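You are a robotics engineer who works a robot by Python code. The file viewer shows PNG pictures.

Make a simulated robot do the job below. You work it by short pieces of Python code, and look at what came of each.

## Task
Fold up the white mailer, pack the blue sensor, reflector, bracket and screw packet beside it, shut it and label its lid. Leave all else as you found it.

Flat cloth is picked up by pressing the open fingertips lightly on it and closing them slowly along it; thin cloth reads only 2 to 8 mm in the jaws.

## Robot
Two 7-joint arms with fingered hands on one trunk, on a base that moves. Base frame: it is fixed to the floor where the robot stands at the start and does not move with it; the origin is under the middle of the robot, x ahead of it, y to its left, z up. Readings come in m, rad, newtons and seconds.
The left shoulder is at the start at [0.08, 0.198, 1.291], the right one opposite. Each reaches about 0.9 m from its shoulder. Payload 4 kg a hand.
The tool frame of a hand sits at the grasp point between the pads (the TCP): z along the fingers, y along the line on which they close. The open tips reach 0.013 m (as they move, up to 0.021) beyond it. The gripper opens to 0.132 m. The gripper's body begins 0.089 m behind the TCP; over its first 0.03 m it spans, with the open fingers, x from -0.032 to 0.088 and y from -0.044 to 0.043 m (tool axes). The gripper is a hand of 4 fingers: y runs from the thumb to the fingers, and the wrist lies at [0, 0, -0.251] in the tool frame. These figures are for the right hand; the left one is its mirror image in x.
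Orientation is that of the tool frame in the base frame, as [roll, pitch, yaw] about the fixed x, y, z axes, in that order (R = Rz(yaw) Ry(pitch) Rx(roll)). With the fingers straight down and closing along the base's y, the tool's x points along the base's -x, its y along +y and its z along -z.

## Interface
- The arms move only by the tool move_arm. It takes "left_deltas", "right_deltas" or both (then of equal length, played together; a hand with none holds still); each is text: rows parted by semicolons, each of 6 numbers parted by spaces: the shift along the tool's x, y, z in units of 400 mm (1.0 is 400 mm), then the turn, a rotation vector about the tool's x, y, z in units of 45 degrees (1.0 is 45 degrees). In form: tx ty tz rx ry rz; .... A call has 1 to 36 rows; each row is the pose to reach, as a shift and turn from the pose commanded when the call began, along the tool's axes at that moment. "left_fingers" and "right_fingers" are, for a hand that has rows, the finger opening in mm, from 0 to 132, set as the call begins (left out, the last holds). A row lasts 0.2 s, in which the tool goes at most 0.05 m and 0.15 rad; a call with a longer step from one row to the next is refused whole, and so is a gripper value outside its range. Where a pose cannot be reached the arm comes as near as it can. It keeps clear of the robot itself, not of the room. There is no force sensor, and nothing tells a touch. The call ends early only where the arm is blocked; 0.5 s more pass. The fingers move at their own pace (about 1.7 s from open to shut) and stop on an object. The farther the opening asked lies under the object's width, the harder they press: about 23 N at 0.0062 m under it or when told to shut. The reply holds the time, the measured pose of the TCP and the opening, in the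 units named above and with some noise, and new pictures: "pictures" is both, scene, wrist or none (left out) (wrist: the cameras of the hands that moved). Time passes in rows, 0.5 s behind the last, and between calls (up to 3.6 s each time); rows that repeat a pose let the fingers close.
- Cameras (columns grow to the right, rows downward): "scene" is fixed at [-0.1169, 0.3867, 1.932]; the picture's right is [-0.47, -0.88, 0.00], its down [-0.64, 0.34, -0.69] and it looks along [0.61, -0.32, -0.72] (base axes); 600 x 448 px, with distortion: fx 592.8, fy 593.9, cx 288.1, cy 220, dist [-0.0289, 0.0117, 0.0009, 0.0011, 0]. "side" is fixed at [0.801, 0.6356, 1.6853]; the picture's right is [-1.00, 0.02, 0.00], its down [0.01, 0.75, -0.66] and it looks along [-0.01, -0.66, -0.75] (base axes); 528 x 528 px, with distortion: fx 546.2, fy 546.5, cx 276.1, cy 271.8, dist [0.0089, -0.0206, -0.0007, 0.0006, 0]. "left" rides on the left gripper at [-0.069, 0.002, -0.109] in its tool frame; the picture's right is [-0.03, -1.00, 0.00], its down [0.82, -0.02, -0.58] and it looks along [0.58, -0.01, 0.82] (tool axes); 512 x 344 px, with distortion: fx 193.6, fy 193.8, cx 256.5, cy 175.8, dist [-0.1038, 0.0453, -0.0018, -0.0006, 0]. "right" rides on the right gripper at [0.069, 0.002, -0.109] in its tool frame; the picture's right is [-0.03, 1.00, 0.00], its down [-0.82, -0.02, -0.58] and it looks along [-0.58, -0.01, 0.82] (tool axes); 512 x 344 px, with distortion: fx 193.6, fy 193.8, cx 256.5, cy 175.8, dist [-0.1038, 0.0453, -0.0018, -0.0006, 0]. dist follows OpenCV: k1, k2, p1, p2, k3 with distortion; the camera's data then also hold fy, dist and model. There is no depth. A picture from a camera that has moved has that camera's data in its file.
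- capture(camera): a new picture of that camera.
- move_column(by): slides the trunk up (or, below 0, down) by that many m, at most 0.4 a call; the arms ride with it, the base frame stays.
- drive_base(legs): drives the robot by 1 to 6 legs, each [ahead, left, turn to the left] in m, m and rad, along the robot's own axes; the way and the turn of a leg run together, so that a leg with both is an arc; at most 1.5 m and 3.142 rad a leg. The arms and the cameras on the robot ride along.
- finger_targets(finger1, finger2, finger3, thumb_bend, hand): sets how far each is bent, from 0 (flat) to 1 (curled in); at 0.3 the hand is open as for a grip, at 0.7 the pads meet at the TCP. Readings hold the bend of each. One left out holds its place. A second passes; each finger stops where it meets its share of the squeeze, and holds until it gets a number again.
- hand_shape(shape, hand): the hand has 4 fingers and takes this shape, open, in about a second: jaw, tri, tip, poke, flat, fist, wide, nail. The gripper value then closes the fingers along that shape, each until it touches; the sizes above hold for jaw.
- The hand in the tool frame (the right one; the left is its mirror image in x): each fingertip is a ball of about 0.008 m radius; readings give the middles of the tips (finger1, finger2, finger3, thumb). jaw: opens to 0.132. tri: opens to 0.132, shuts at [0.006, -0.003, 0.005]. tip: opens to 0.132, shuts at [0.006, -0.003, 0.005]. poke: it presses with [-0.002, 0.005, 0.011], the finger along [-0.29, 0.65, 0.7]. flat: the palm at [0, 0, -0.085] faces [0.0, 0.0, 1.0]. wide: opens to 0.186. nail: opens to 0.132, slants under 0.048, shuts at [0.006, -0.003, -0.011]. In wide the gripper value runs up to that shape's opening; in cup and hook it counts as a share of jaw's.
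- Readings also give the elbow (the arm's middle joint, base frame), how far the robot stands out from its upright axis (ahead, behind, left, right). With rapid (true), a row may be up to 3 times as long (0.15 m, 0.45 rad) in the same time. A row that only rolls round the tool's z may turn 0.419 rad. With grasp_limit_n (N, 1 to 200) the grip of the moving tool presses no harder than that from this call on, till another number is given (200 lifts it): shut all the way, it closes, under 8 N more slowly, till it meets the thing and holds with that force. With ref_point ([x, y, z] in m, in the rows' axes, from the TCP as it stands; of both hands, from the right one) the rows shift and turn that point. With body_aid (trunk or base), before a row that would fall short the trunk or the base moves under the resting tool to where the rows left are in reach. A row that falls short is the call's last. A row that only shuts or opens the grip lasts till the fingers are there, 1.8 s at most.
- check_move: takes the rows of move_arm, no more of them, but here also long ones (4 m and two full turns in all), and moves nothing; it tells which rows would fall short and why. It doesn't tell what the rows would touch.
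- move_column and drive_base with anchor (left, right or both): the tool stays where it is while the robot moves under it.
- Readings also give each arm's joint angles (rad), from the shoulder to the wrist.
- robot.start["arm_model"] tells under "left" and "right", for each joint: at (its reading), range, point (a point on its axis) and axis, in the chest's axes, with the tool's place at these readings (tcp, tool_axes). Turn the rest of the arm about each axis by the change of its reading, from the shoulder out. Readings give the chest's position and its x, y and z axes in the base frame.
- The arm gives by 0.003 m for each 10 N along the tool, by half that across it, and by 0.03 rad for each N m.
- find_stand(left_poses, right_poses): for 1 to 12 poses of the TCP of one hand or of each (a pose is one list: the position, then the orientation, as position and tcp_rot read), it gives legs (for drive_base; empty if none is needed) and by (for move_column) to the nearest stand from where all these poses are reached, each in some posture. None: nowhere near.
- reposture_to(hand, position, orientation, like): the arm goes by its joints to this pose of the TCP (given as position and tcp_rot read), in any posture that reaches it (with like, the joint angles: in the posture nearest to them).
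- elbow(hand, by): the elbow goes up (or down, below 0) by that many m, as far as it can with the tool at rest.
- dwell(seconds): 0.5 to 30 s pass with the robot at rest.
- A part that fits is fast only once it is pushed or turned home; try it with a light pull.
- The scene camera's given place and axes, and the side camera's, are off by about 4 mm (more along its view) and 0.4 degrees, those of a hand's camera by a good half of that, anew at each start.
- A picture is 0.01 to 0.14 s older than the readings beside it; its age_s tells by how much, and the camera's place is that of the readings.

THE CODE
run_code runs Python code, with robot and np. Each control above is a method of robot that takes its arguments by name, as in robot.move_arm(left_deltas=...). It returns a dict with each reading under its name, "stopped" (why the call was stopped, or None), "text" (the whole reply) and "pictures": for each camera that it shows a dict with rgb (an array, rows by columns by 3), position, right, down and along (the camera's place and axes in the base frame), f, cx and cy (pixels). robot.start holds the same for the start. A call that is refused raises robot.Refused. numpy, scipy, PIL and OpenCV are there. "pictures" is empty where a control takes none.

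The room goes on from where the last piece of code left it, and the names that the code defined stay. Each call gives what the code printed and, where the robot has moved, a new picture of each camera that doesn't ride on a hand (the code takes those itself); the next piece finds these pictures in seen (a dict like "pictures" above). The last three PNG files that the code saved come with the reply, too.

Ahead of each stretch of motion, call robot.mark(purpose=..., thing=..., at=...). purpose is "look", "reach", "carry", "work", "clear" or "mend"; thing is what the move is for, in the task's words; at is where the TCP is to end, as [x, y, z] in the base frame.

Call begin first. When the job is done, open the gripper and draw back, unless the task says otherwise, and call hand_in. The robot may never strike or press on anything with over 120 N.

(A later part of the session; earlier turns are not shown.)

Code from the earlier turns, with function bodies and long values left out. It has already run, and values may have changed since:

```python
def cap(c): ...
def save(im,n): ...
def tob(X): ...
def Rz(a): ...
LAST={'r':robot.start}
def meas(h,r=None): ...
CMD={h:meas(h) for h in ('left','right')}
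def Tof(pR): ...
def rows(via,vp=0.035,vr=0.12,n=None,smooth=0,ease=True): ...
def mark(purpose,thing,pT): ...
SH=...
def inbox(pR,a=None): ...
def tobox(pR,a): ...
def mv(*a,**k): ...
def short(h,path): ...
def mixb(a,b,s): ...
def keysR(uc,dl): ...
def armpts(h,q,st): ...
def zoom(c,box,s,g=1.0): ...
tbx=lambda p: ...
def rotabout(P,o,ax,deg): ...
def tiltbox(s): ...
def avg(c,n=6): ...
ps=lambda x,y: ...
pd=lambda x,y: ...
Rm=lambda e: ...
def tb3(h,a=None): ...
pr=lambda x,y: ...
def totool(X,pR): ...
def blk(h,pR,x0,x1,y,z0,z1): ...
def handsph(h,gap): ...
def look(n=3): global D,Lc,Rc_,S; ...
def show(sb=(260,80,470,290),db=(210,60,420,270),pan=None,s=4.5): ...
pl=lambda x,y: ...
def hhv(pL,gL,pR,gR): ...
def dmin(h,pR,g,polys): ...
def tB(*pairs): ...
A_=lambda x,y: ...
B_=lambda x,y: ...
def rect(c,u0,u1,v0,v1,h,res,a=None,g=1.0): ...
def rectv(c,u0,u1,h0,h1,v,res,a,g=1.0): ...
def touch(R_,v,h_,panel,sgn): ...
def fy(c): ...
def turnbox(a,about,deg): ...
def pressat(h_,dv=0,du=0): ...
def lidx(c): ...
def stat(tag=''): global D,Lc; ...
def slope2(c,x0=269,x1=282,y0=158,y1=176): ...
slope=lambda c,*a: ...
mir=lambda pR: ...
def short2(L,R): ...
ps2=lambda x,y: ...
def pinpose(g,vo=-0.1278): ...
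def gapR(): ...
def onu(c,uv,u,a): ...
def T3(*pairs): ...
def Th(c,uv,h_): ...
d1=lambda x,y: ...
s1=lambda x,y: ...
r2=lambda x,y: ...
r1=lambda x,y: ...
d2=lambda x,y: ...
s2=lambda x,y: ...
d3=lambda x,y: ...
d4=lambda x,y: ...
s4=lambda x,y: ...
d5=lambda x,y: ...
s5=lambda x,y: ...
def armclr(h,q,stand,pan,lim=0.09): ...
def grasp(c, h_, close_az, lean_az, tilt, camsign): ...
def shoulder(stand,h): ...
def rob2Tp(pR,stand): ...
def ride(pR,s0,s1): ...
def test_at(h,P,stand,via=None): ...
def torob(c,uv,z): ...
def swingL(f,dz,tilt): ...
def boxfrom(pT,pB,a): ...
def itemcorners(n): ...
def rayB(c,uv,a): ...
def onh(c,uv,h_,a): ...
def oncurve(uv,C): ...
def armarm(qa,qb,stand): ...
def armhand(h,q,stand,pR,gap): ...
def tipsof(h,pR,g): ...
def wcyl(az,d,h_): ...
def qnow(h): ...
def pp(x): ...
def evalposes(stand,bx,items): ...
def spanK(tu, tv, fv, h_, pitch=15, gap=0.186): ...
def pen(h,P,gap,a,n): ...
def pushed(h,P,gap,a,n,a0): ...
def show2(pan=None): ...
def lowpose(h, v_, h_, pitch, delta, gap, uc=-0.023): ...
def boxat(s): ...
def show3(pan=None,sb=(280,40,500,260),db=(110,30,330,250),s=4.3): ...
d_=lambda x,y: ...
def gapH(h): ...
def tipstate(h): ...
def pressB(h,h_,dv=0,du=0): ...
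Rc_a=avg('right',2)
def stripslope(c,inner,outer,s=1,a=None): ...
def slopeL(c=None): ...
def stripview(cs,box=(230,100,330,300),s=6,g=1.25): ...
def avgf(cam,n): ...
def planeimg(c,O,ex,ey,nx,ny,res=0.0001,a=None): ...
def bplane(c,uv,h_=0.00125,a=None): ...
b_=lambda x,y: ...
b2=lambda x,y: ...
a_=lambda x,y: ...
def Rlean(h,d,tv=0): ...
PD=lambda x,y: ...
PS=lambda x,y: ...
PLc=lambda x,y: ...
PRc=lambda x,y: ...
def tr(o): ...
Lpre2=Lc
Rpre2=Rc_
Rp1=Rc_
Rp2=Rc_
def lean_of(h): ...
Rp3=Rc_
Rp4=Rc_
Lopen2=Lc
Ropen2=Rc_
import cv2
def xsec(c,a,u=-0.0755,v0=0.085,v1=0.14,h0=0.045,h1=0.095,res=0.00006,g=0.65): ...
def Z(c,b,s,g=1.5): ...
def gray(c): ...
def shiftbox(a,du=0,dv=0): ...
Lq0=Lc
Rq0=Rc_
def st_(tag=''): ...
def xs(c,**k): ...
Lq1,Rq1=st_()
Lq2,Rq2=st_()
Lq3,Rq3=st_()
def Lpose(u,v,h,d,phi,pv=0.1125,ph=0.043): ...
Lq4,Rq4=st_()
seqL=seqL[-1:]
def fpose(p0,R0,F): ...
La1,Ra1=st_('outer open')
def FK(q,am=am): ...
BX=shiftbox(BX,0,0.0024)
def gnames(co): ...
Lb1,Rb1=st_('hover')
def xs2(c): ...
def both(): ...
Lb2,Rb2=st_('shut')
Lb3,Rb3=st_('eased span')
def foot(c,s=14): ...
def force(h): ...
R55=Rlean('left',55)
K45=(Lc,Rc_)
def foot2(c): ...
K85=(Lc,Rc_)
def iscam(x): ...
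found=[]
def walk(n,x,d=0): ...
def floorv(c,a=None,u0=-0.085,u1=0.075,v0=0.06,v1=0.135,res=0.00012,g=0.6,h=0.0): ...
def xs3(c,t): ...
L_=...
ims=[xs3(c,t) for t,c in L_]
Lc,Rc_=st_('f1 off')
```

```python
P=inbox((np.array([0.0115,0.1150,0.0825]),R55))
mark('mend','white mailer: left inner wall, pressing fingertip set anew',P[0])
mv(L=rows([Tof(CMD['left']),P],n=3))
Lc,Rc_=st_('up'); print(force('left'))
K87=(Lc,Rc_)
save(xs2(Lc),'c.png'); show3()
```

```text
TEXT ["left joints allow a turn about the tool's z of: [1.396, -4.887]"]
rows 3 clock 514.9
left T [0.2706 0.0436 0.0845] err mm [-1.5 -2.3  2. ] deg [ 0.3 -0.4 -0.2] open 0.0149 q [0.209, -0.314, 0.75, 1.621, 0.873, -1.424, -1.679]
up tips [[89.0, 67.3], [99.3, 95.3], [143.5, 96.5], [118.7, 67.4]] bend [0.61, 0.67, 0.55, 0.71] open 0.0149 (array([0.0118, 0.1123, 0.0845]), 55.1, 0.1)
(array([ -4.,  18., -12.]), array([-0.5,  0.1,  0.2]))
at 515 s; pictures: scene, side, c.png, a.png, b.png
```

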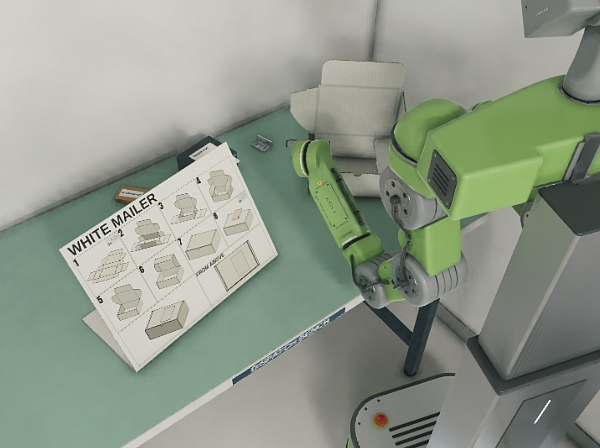

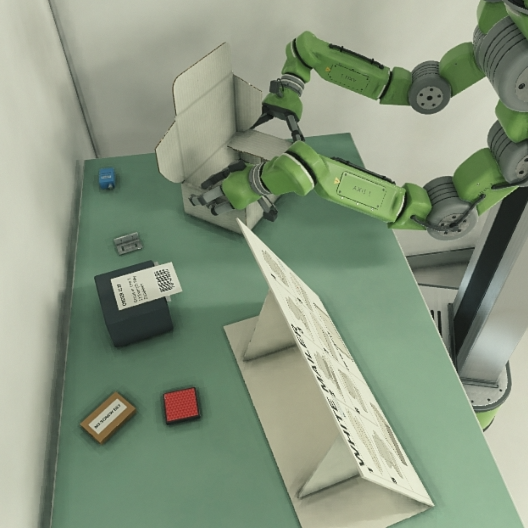

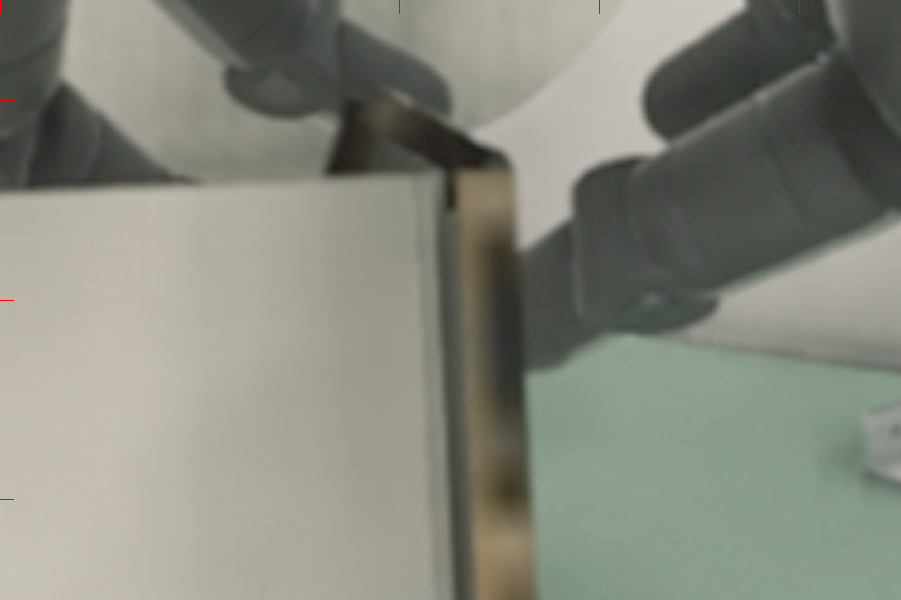

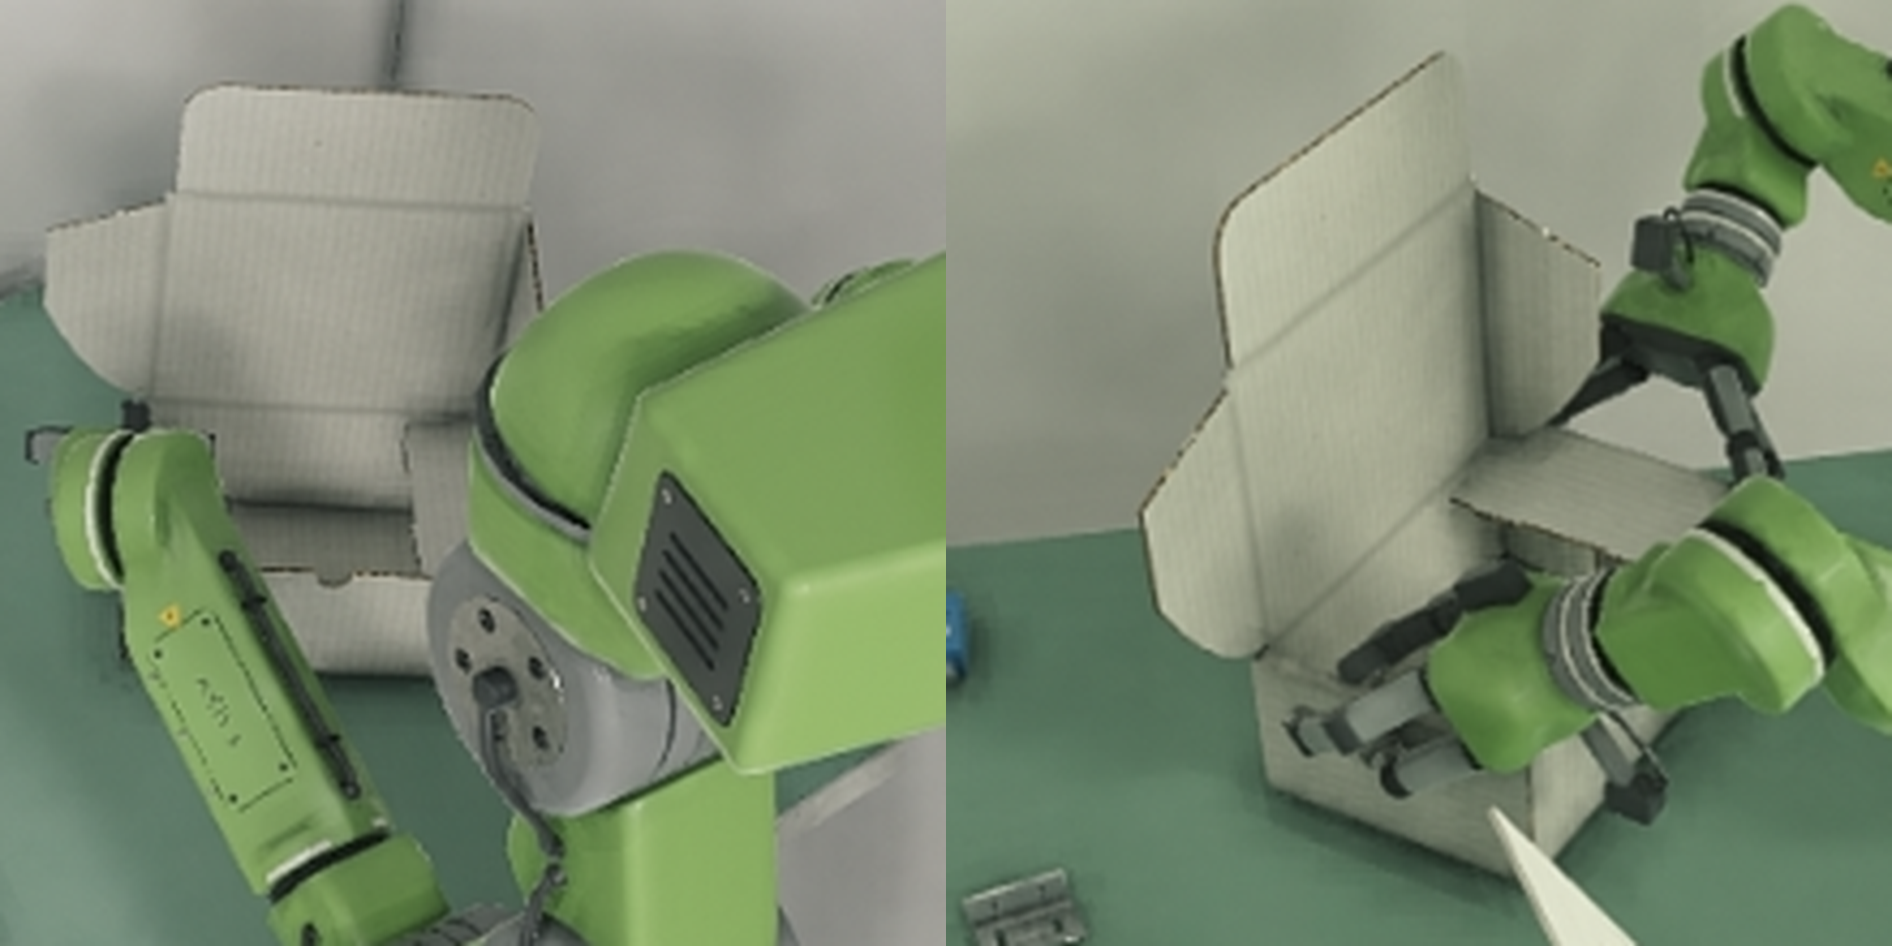

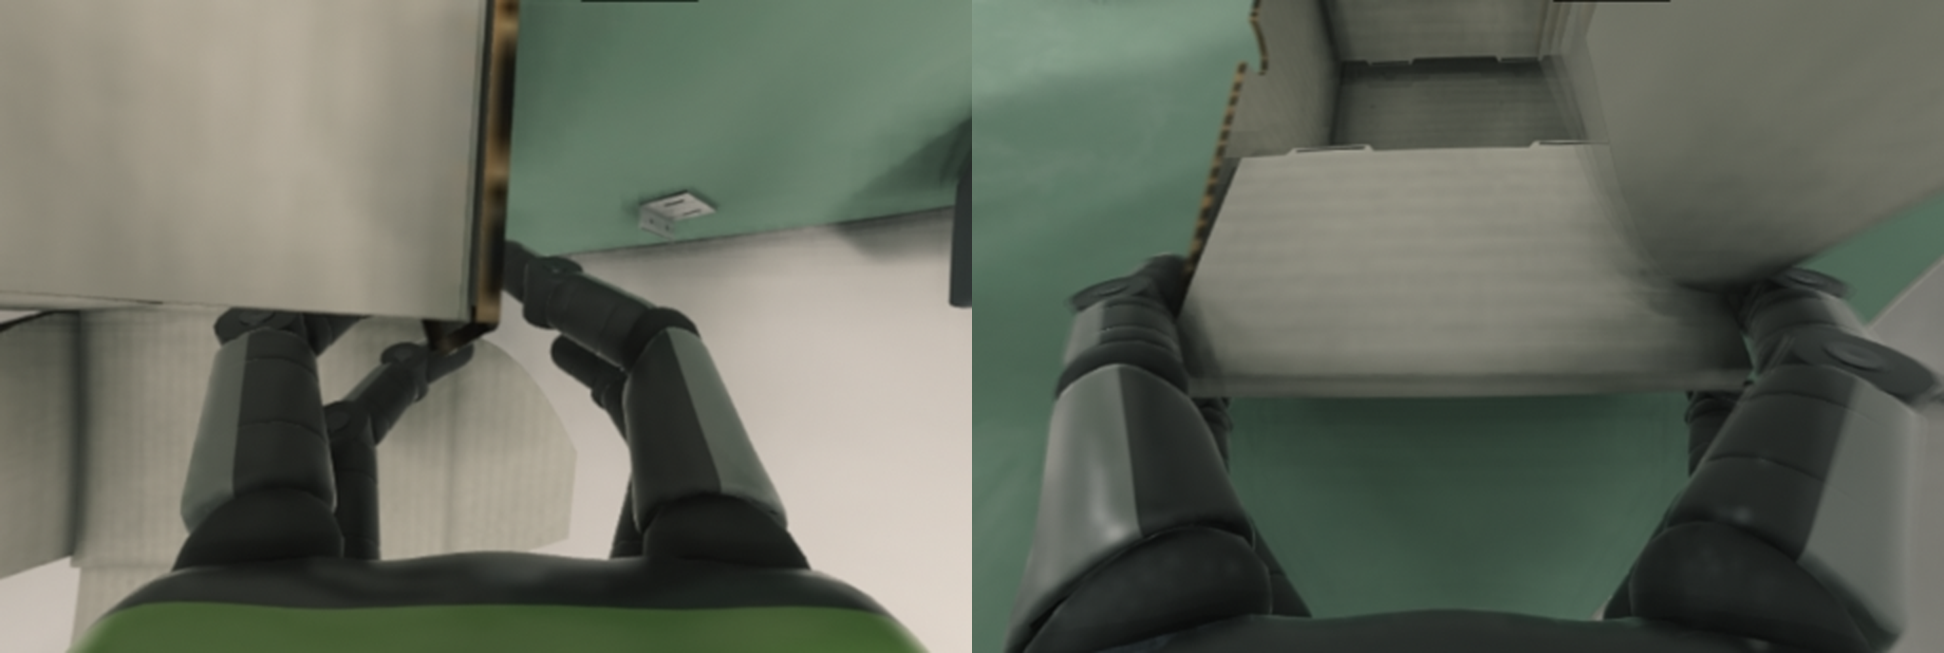

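```python
r=robot.capture(camera='left'); print([k for k in r.keys()])
Lc,Rc_=st_('rest'); print(force('left'), force('right'), LAST['r']['clock'], LAST['r']['right_opening'])
save(xs2(Lc),'c.png')
```

```text
['stopped', 'text', 'taken', 'pictures']
rest tips [[89.0, 67.3], [99.3, 95.3], [143.5, 96.5], [118.7, 67.4]] bend [0.61, 0.67, 0.55, 0.71] open 0.0149 (array([0.0118, 0.1123, 0.0845]), 55.1, 0.1)
(array([ -4.,  18., -12.]), array([-0.5,  0.1,  0.2])) (array([10., 10.,  0.]), array([-0. , -0.2,  0.3])) 514.9 0.1657
at 515 s; pictures: c.png
```

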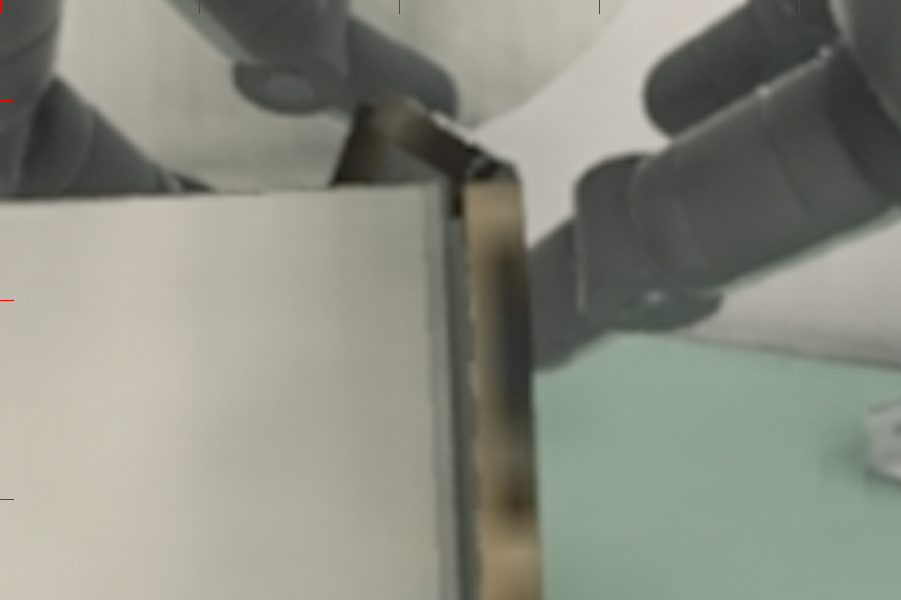

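```python
LAST['r']=robot.finger_targets(finger1=0.54,hand='left')
Lc,Rc_=st_('drop'); print(force('left'), force('right'), LAST['r']['right_opening'])
save(xs2(Lc),'c.png')
```

```text
drop tips [[77.4, 67.1], [99.8, 95.1], [143.7, 96.4], [118.1, 66.4]] bend [0.53, 0.67, 0.55, 0.71] open 0.0265 (array([0.0115, 0.1125, 0.0844]), 55.3, -0.0)
(array([ -3.,  17., -11.]), array([-0.5,  0.3,  0.4])) (array([ 14.,   1., -11.]), array([-0.1, -0.2,  0.3])) 0.1643
at 517 s; pictures: scene, side, c.png
```

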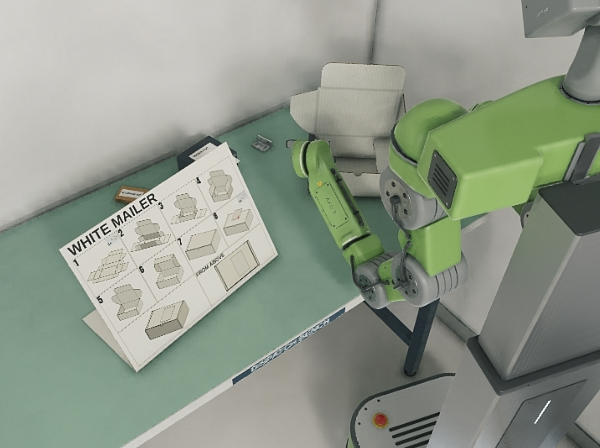

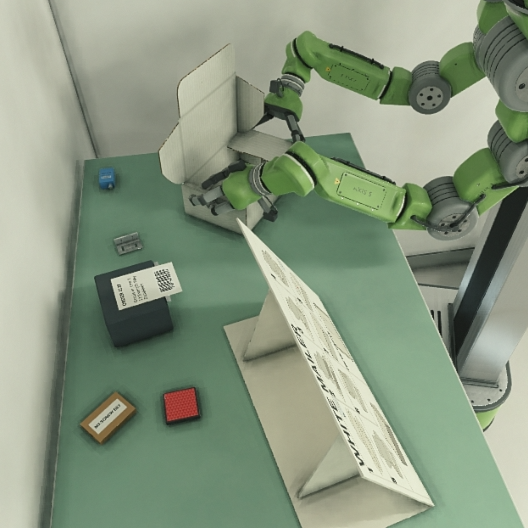

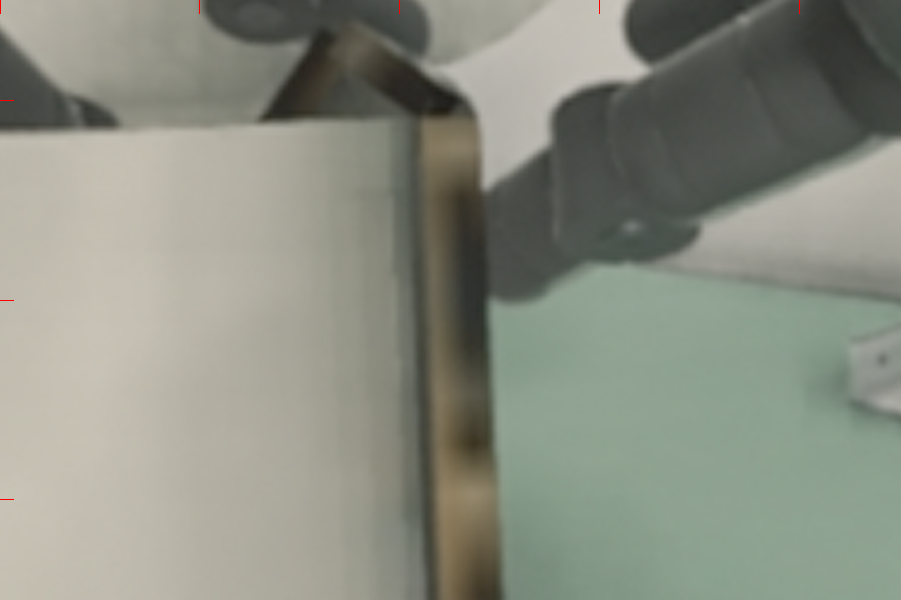

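```python
def campos(c): return np.round(tobox((tob(np.array(c['position'])),np.eye(3)),BX)[0]*1000,1)
def camdir(c): return np.round(Rz(-BX['rot'])@(tob(np.array(c['position'])+np.array(c['along']))-tob(np.array(c['position']))),3)
for i in range(5):
    c=cap('left'); print(campos(c),camdir(c))
print('stored',campos(Lc),camdir(Lc),campos(K87[0]),camdir(K87[0]))
p,R_=tobox(Tof(meas('left')),BX); print(np.round((p+R_@[-0.069,0.002,-0.109])*1000,1))
print(LAST['r']['text'][:1500])
```

```text
[-117.7  112.8   91.4] [1.    0.009 0.009]
[-117.7  112.8   91.4] [1.    0.009 0.009]
[-117.7  112.8   91.4] [1.    0.009 0.009]
[-117.7  112.8   91.4] [1.    0.009 0.009]
[-117.7  112.8   91.4] [1.    0.009 0.009]
stored [-117.7  112.8   91.4] [1.    0.009 0.009] [-116.9  113.7   87.7] [1.    0.013 0.006]
[-117.4  111.3   89.7]
clock: 516.7
left_position: [0.9262, -0.2278, 0.9369]
left_tcp_rot: [-3.127, -0.965, -0.518]
left_opening: 0.0265
left_shape: fingers
left_bend: [0.53, 0.67, 0.55, 0.71]
left_fingertips: [[-0.0181, 0.0353, 0.0038], [0.0176, 0.0125, 0.0064], [0.018, -0.0314, 0.0054], [-0.0192, -0.0054, 0.004]]
left_joint angles: [0.209, -0.316, 0.749, 1.621, 0.876, -1.422, -1.684]
left_elbow: [0.4581, -0.1417, 0.9714]
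right_position: [0.8097, -0.4173, 0.9082]
right_tcp_rot: [-3.137, -0.962, 1.063]
right_opening: 0.1643
right_shape: wide
right_bend: [0.2, 0.19, 0.2, 0.12]
right_fingertips: [[0.0184, 0.085, -0.0031], [-0.0177, 0.0863, -0.0031], [-0.0181, -0.0855, -0.0036], [0.0189, -0.084, -0.0016]]
right_joint angles: [0.01, -0.298, 0.899, 1.295, 1.466, -1.82, 1.023]
right_elbow: [0.4139, -0.5451, 0.9899]
trunk travel left (down, up): [-0.68, 0.16]
robot x, y, heading: [0.2916, -0.3225, -0.171]
stands out: [0.645, 0.275, 0.323, 0.275]
chest position: [0.296, -0.3235, 1.2684]
chest axes: [[0.9856, -0.169, -0.0015], [0.169, 0.9856, -0.0001], [0.0015, -0.0001, 1.0]]
at 517 s; pictures: none, as the robot has not moved
```

```python
P=inbox((np.array([0.0115,0.1150,0.0915]),R55))
mv(L=rows([Tof(CMD['left']),P],n=2))
Lc,Rc_=st_('up2'); print(force('left'), force('right'), LAST['r']['right_opening'])
def xs4(c): return xsec(c,BX,u=-0.068,v0=0.085,v1=0.135,h0=0.07,h1=0.105,res=0.000055)
save(xs4(Lc),'c.png'); print(campos(Lc))
```

```text
TEXT ["left joints allow a turn about the tool's z of: [1.396, -4.712]"]
rows 2 clock 517.6
left T [0.2722 0.0447 0.092 ] err mm [ 0.1 -1.3  0.5] deg [ 0.2 -0.6 -0.3] open 0.0265 q [0.211, -0.312, 0.764, 1.625, 0.883, -1.449, -1.665]
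up2 tips [[79.0, 74.6], [101.4, 102.7], [145.3, 104.0], [119.7, 74.0]] bend [0.53, 0.67, 0.55, 0.71] open 0.0265 (array([0.0124, 0.1141, 0.092 ]), 55.3, 0.1)
(array([-5.,  6., -4.]), array([-0.5,  0.3,  0.3])) (array([11.,  2., -3.]), array([-0. , -0.3,  0.3])) 0.1639
[-117.8  113.2   98.4]
at 518 s; pictures: scene, side, c.png
```

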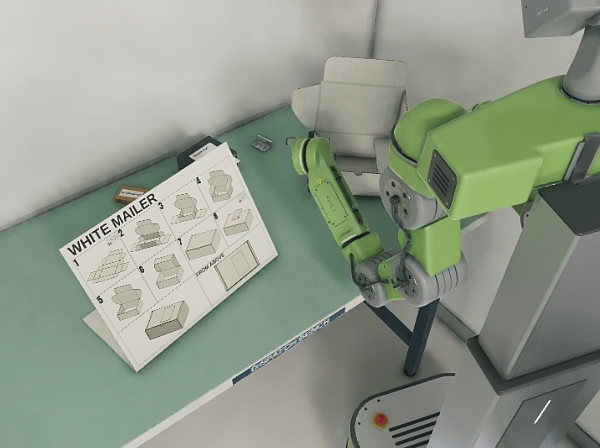

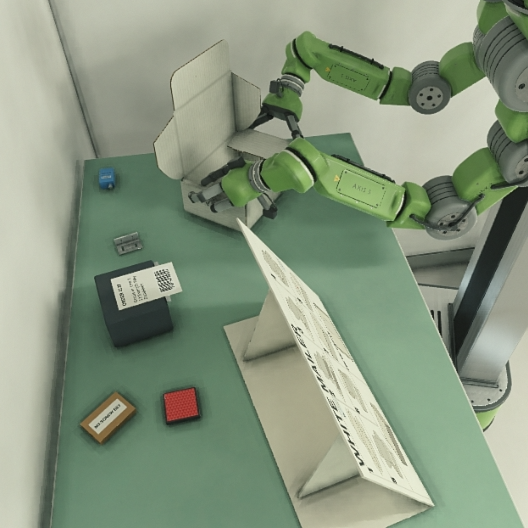

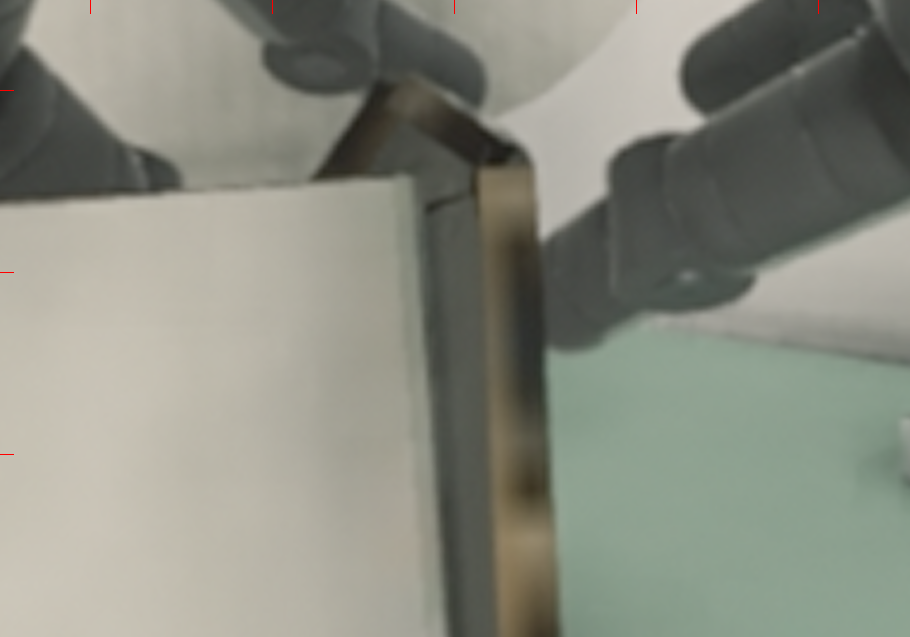

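```python
P=inbox((np.array([0.0115,0.1150,0.0915]),R55))
mv(L=[P],lf=62)
Lc,Rc_=st_('open'); print(force('left'), force('right'), LAST['r']['right_opening'])
def xs5(c): return xsec(c,BX,u=-0.068,v0=0.085,v1=0.145,h0=0.07,h1=0.11,res=0.000065)
save(xs5(Lc),'c.png'); print(campos(Lc)); show3()
```

```text
TEXT ["left joints allow a turn about the tool's z of: [1.396, -4.712]"]
rows 1 clock 522.3
left T [0.2721 0.0445 0.0922] err mm [-0.  -1.4  0.7] deg [ 0.2 -0.3  0. ] open 0.0549 q [0.208, -0.312, 0.768, 1.623, 0.878, -1.452, -1.655]
open tips [[64.4, 74.7], [99.8, 106.5], [128.3, 106.5], [152.5, 74.6]] bend [0.44, 0.67, 0.67, 0.52] open 0.0549 (array([0.0124, 0.1139, 0.0922]), 55.1, 0.2)
(array([-5.,  7., -5.]), array([-0.3,  0.1, -0. ])) (array([14., -0., -5.]), array([-0.1, -0.1,  0. ])) 0.1651
[-118.1  111.8   98.7]
at 523 s; pictures: scene, side, c.png, a.png, b.png
```

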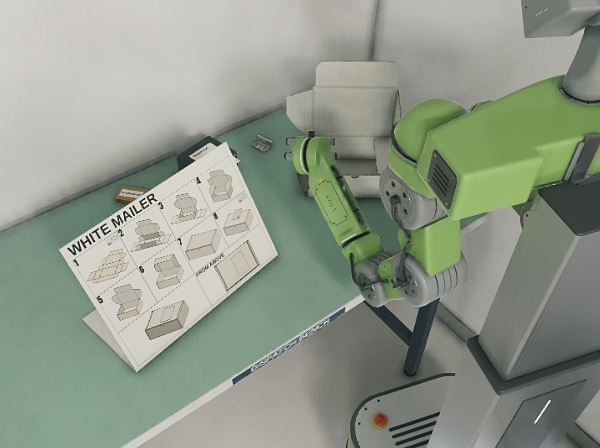

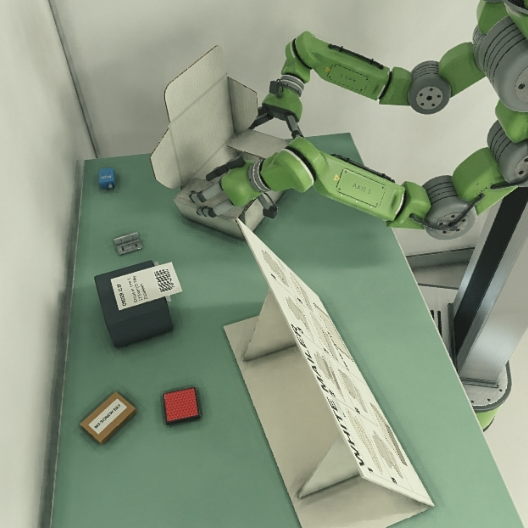

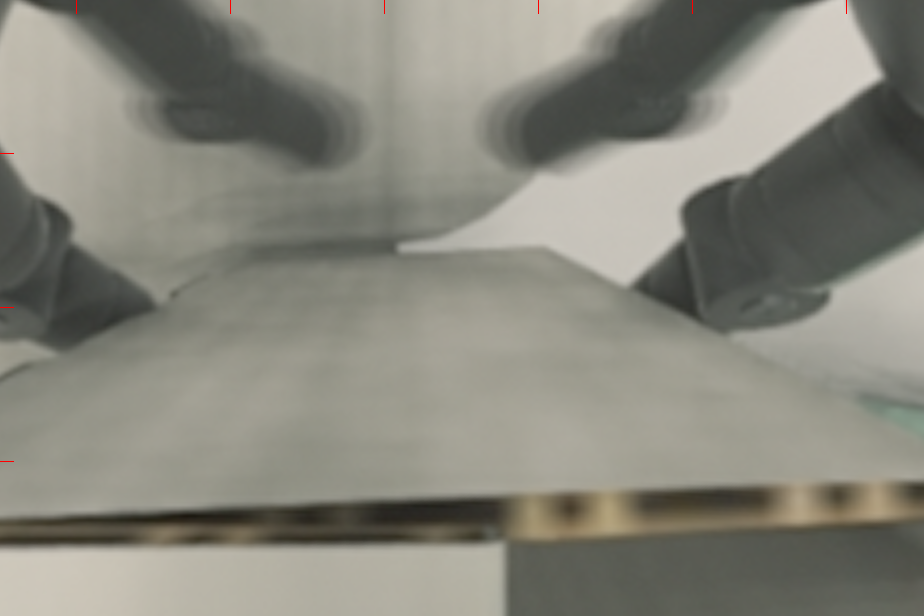

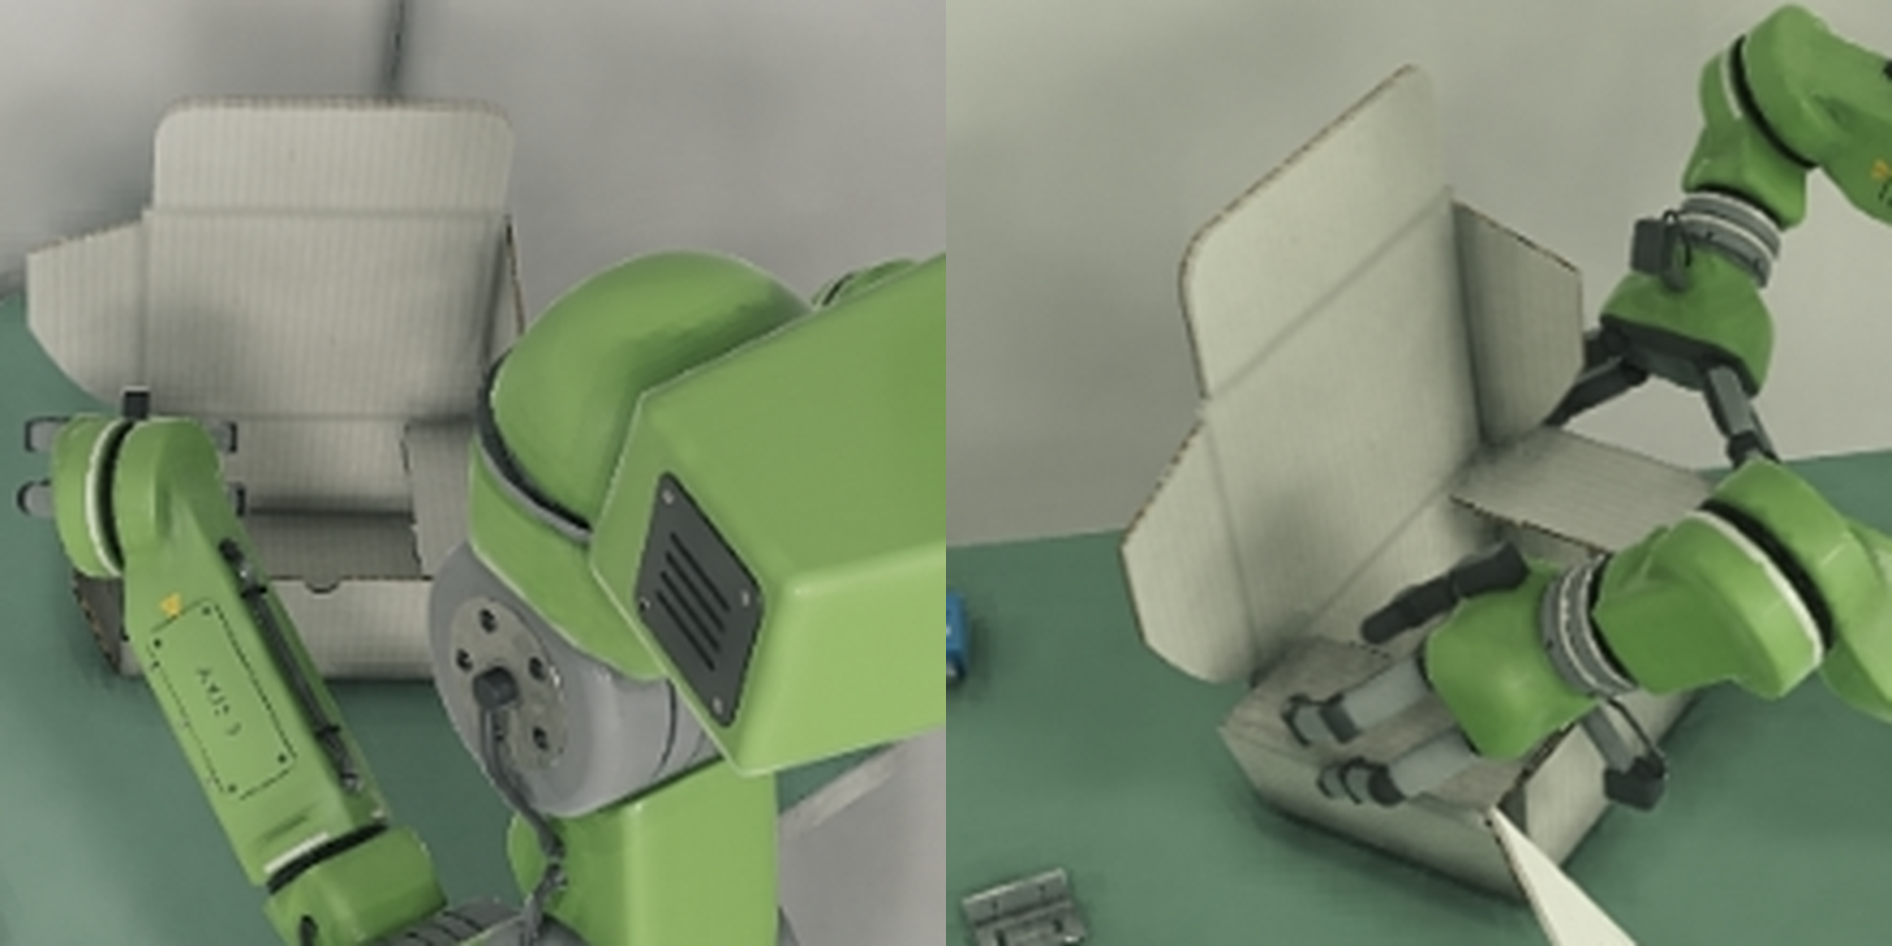

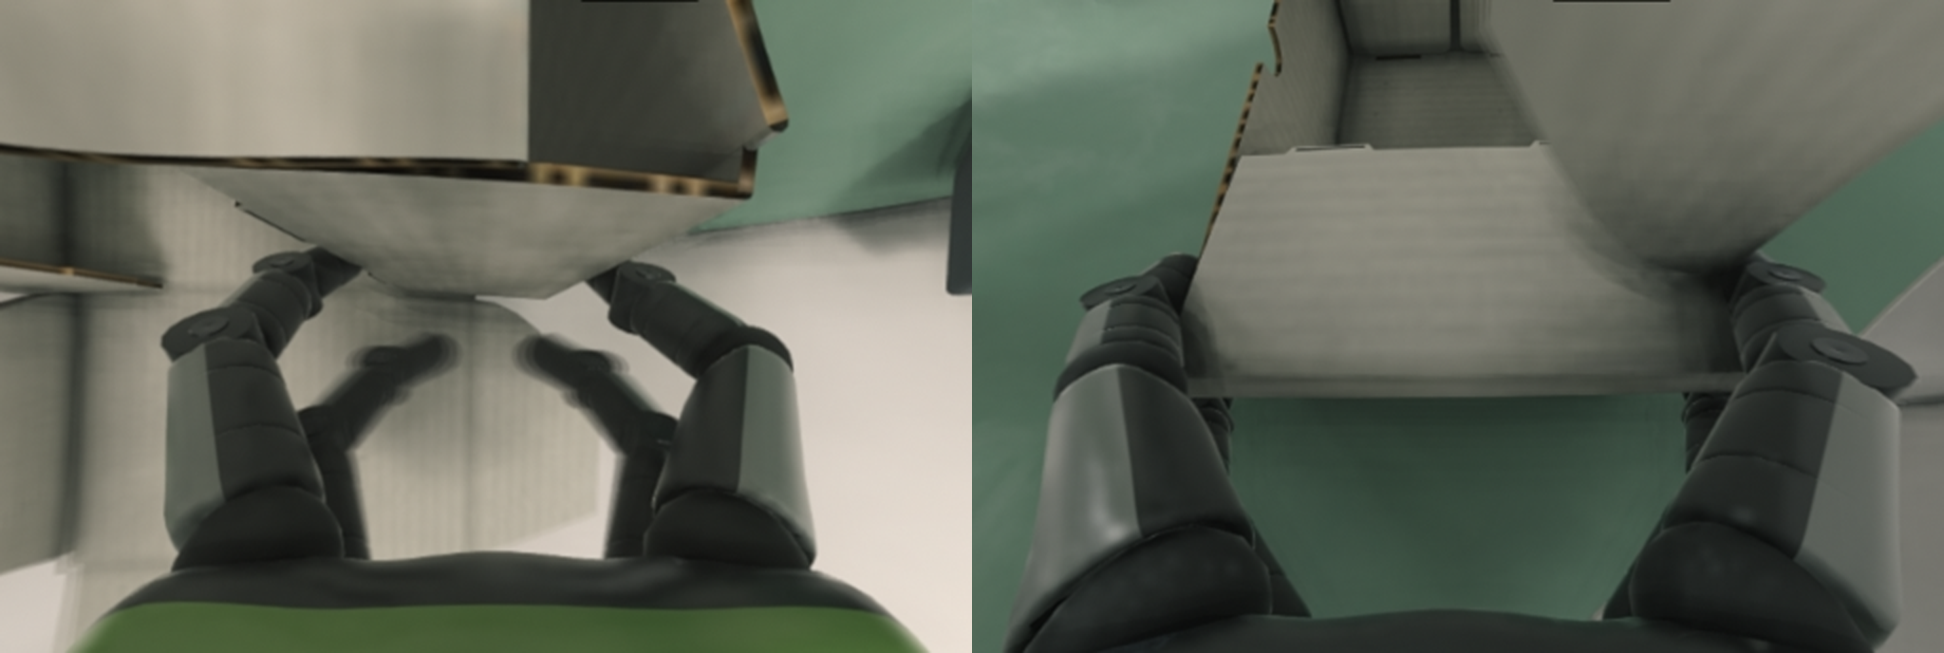

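```python
Kopen=(Lc,Rc_)
print(LAST['r']['left_shape'])
P=inbox(Lpose(0.011,0.1155,0.094,55,-17))
path=rows([Tof(CMD['left']),P],n=4)
path=[Tof(CMD['left'])]+path
print(short('left',path))
mark('mend','white mailer: left side wall rolled over again',P[0])
mv(L=path,lf=100)
Lc,Rc_=st_('a'); show3()
```

```text
wide
every row is in reach
TEXT ["left joints allow a turn about the tool's z of: [1.571, -4.712]"]
rows 5 clock 526.2
left T [0.2731 0.0479 0.0989] err mm [1.1 1.3 4.9] deg [ 0.8 -1.   0.3] open 0.102 q [0.311, -0.26, 0.805, 1.506, 1.15, -1.569, -1.515]
a tips [[55.6, 97.5], [66.1, 125.4], [176.6, 94.5], [172.4, 64.8]] bend [0.39, 0.4, 0.4, 0.39] open 0.102 (array([0.011 , 0.1172, 0.0989]), 56.3, -8.7)
at 526 s; pictures: scene, side, a.png, b.png
```

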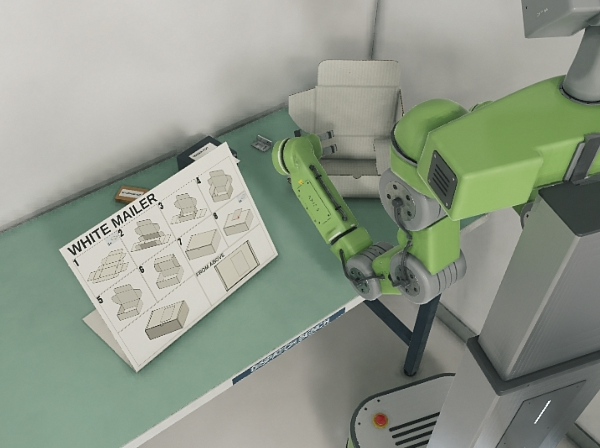

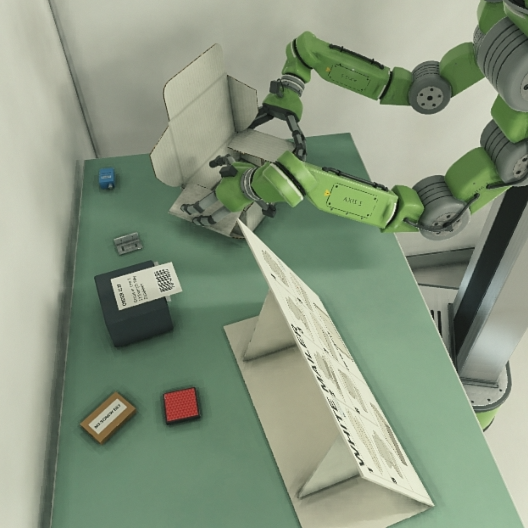

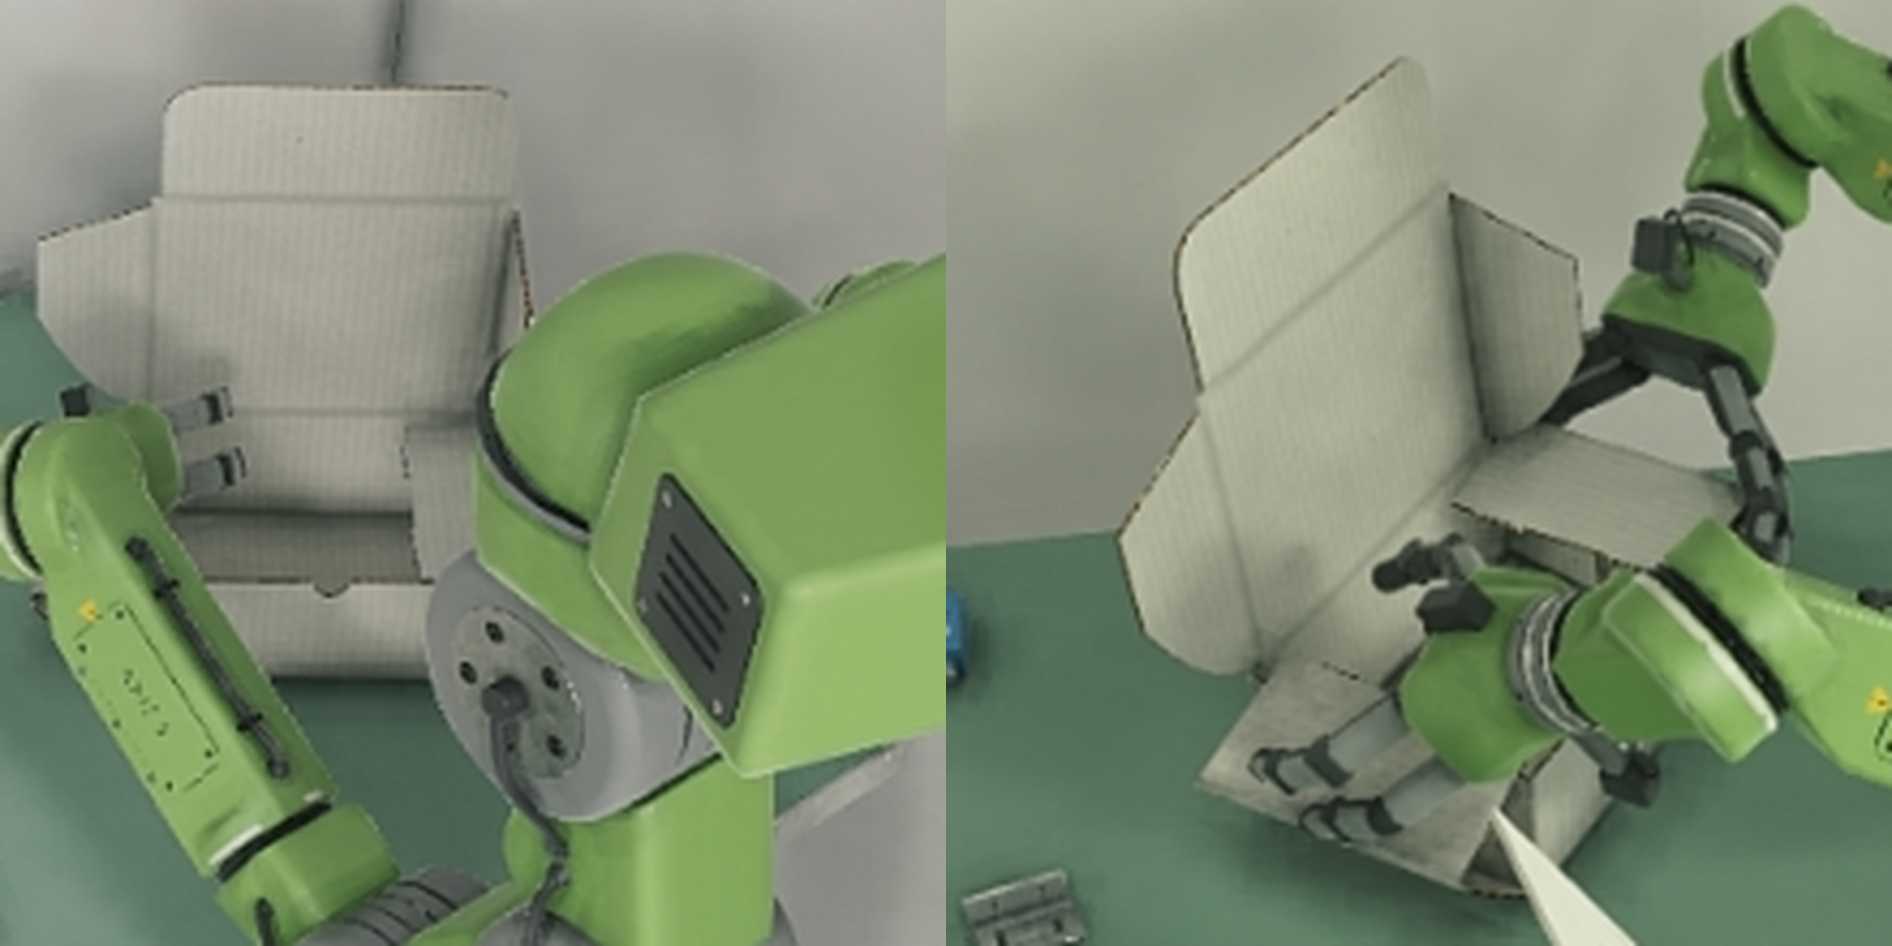

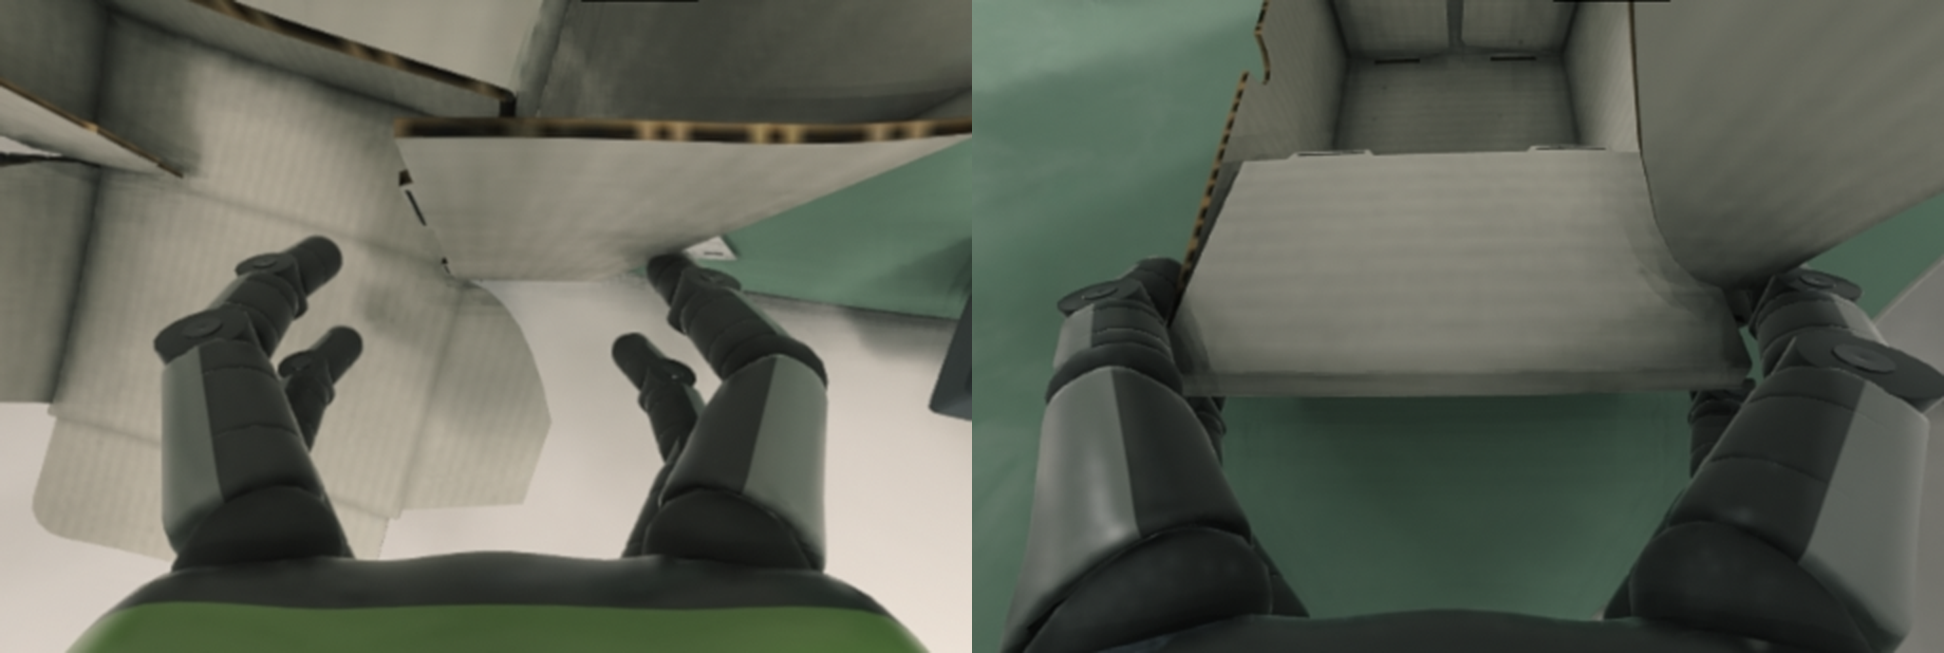

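```python
P=inbox(Lpose(0.011,0.1175,0.118,55,-17))
path=rows([Tof(CMD['left']),P],n=3)
mv(L=path)
Lc,Rc_=st_('b'); show3(); print(force('right'), LAST['r']['right_opening'])
```

```text
TEXT ["left joints allow a turn about the tool's z of: [1.571, -4.712]"]
rows 3 clock 527.3
left T [0.2742 0.0472 0.1196] err mm [ 0.9 -0.9  1.6] deg [ 0.1 -0.1  0.1] open 0.0993 q [0.314, -0.251, 0.848, 1.506, 1.178, -1.632, -1.443]
b tips [[55.8, 119.5], [66.7, 147.1], [176.6, 113.9], [166.1, 85.4]] bend [0.39, 0.4, 0.4, 0.41] open 0.0993 (array([0.0123, 0.1174, 0.1196]), 56.2, -9.5)
(array([13.,  0., -5.]), array([ 0.1, -0.2,  0.1])) 0.1632
at 528 s; pictures: scene, side, a.png, b.png
```

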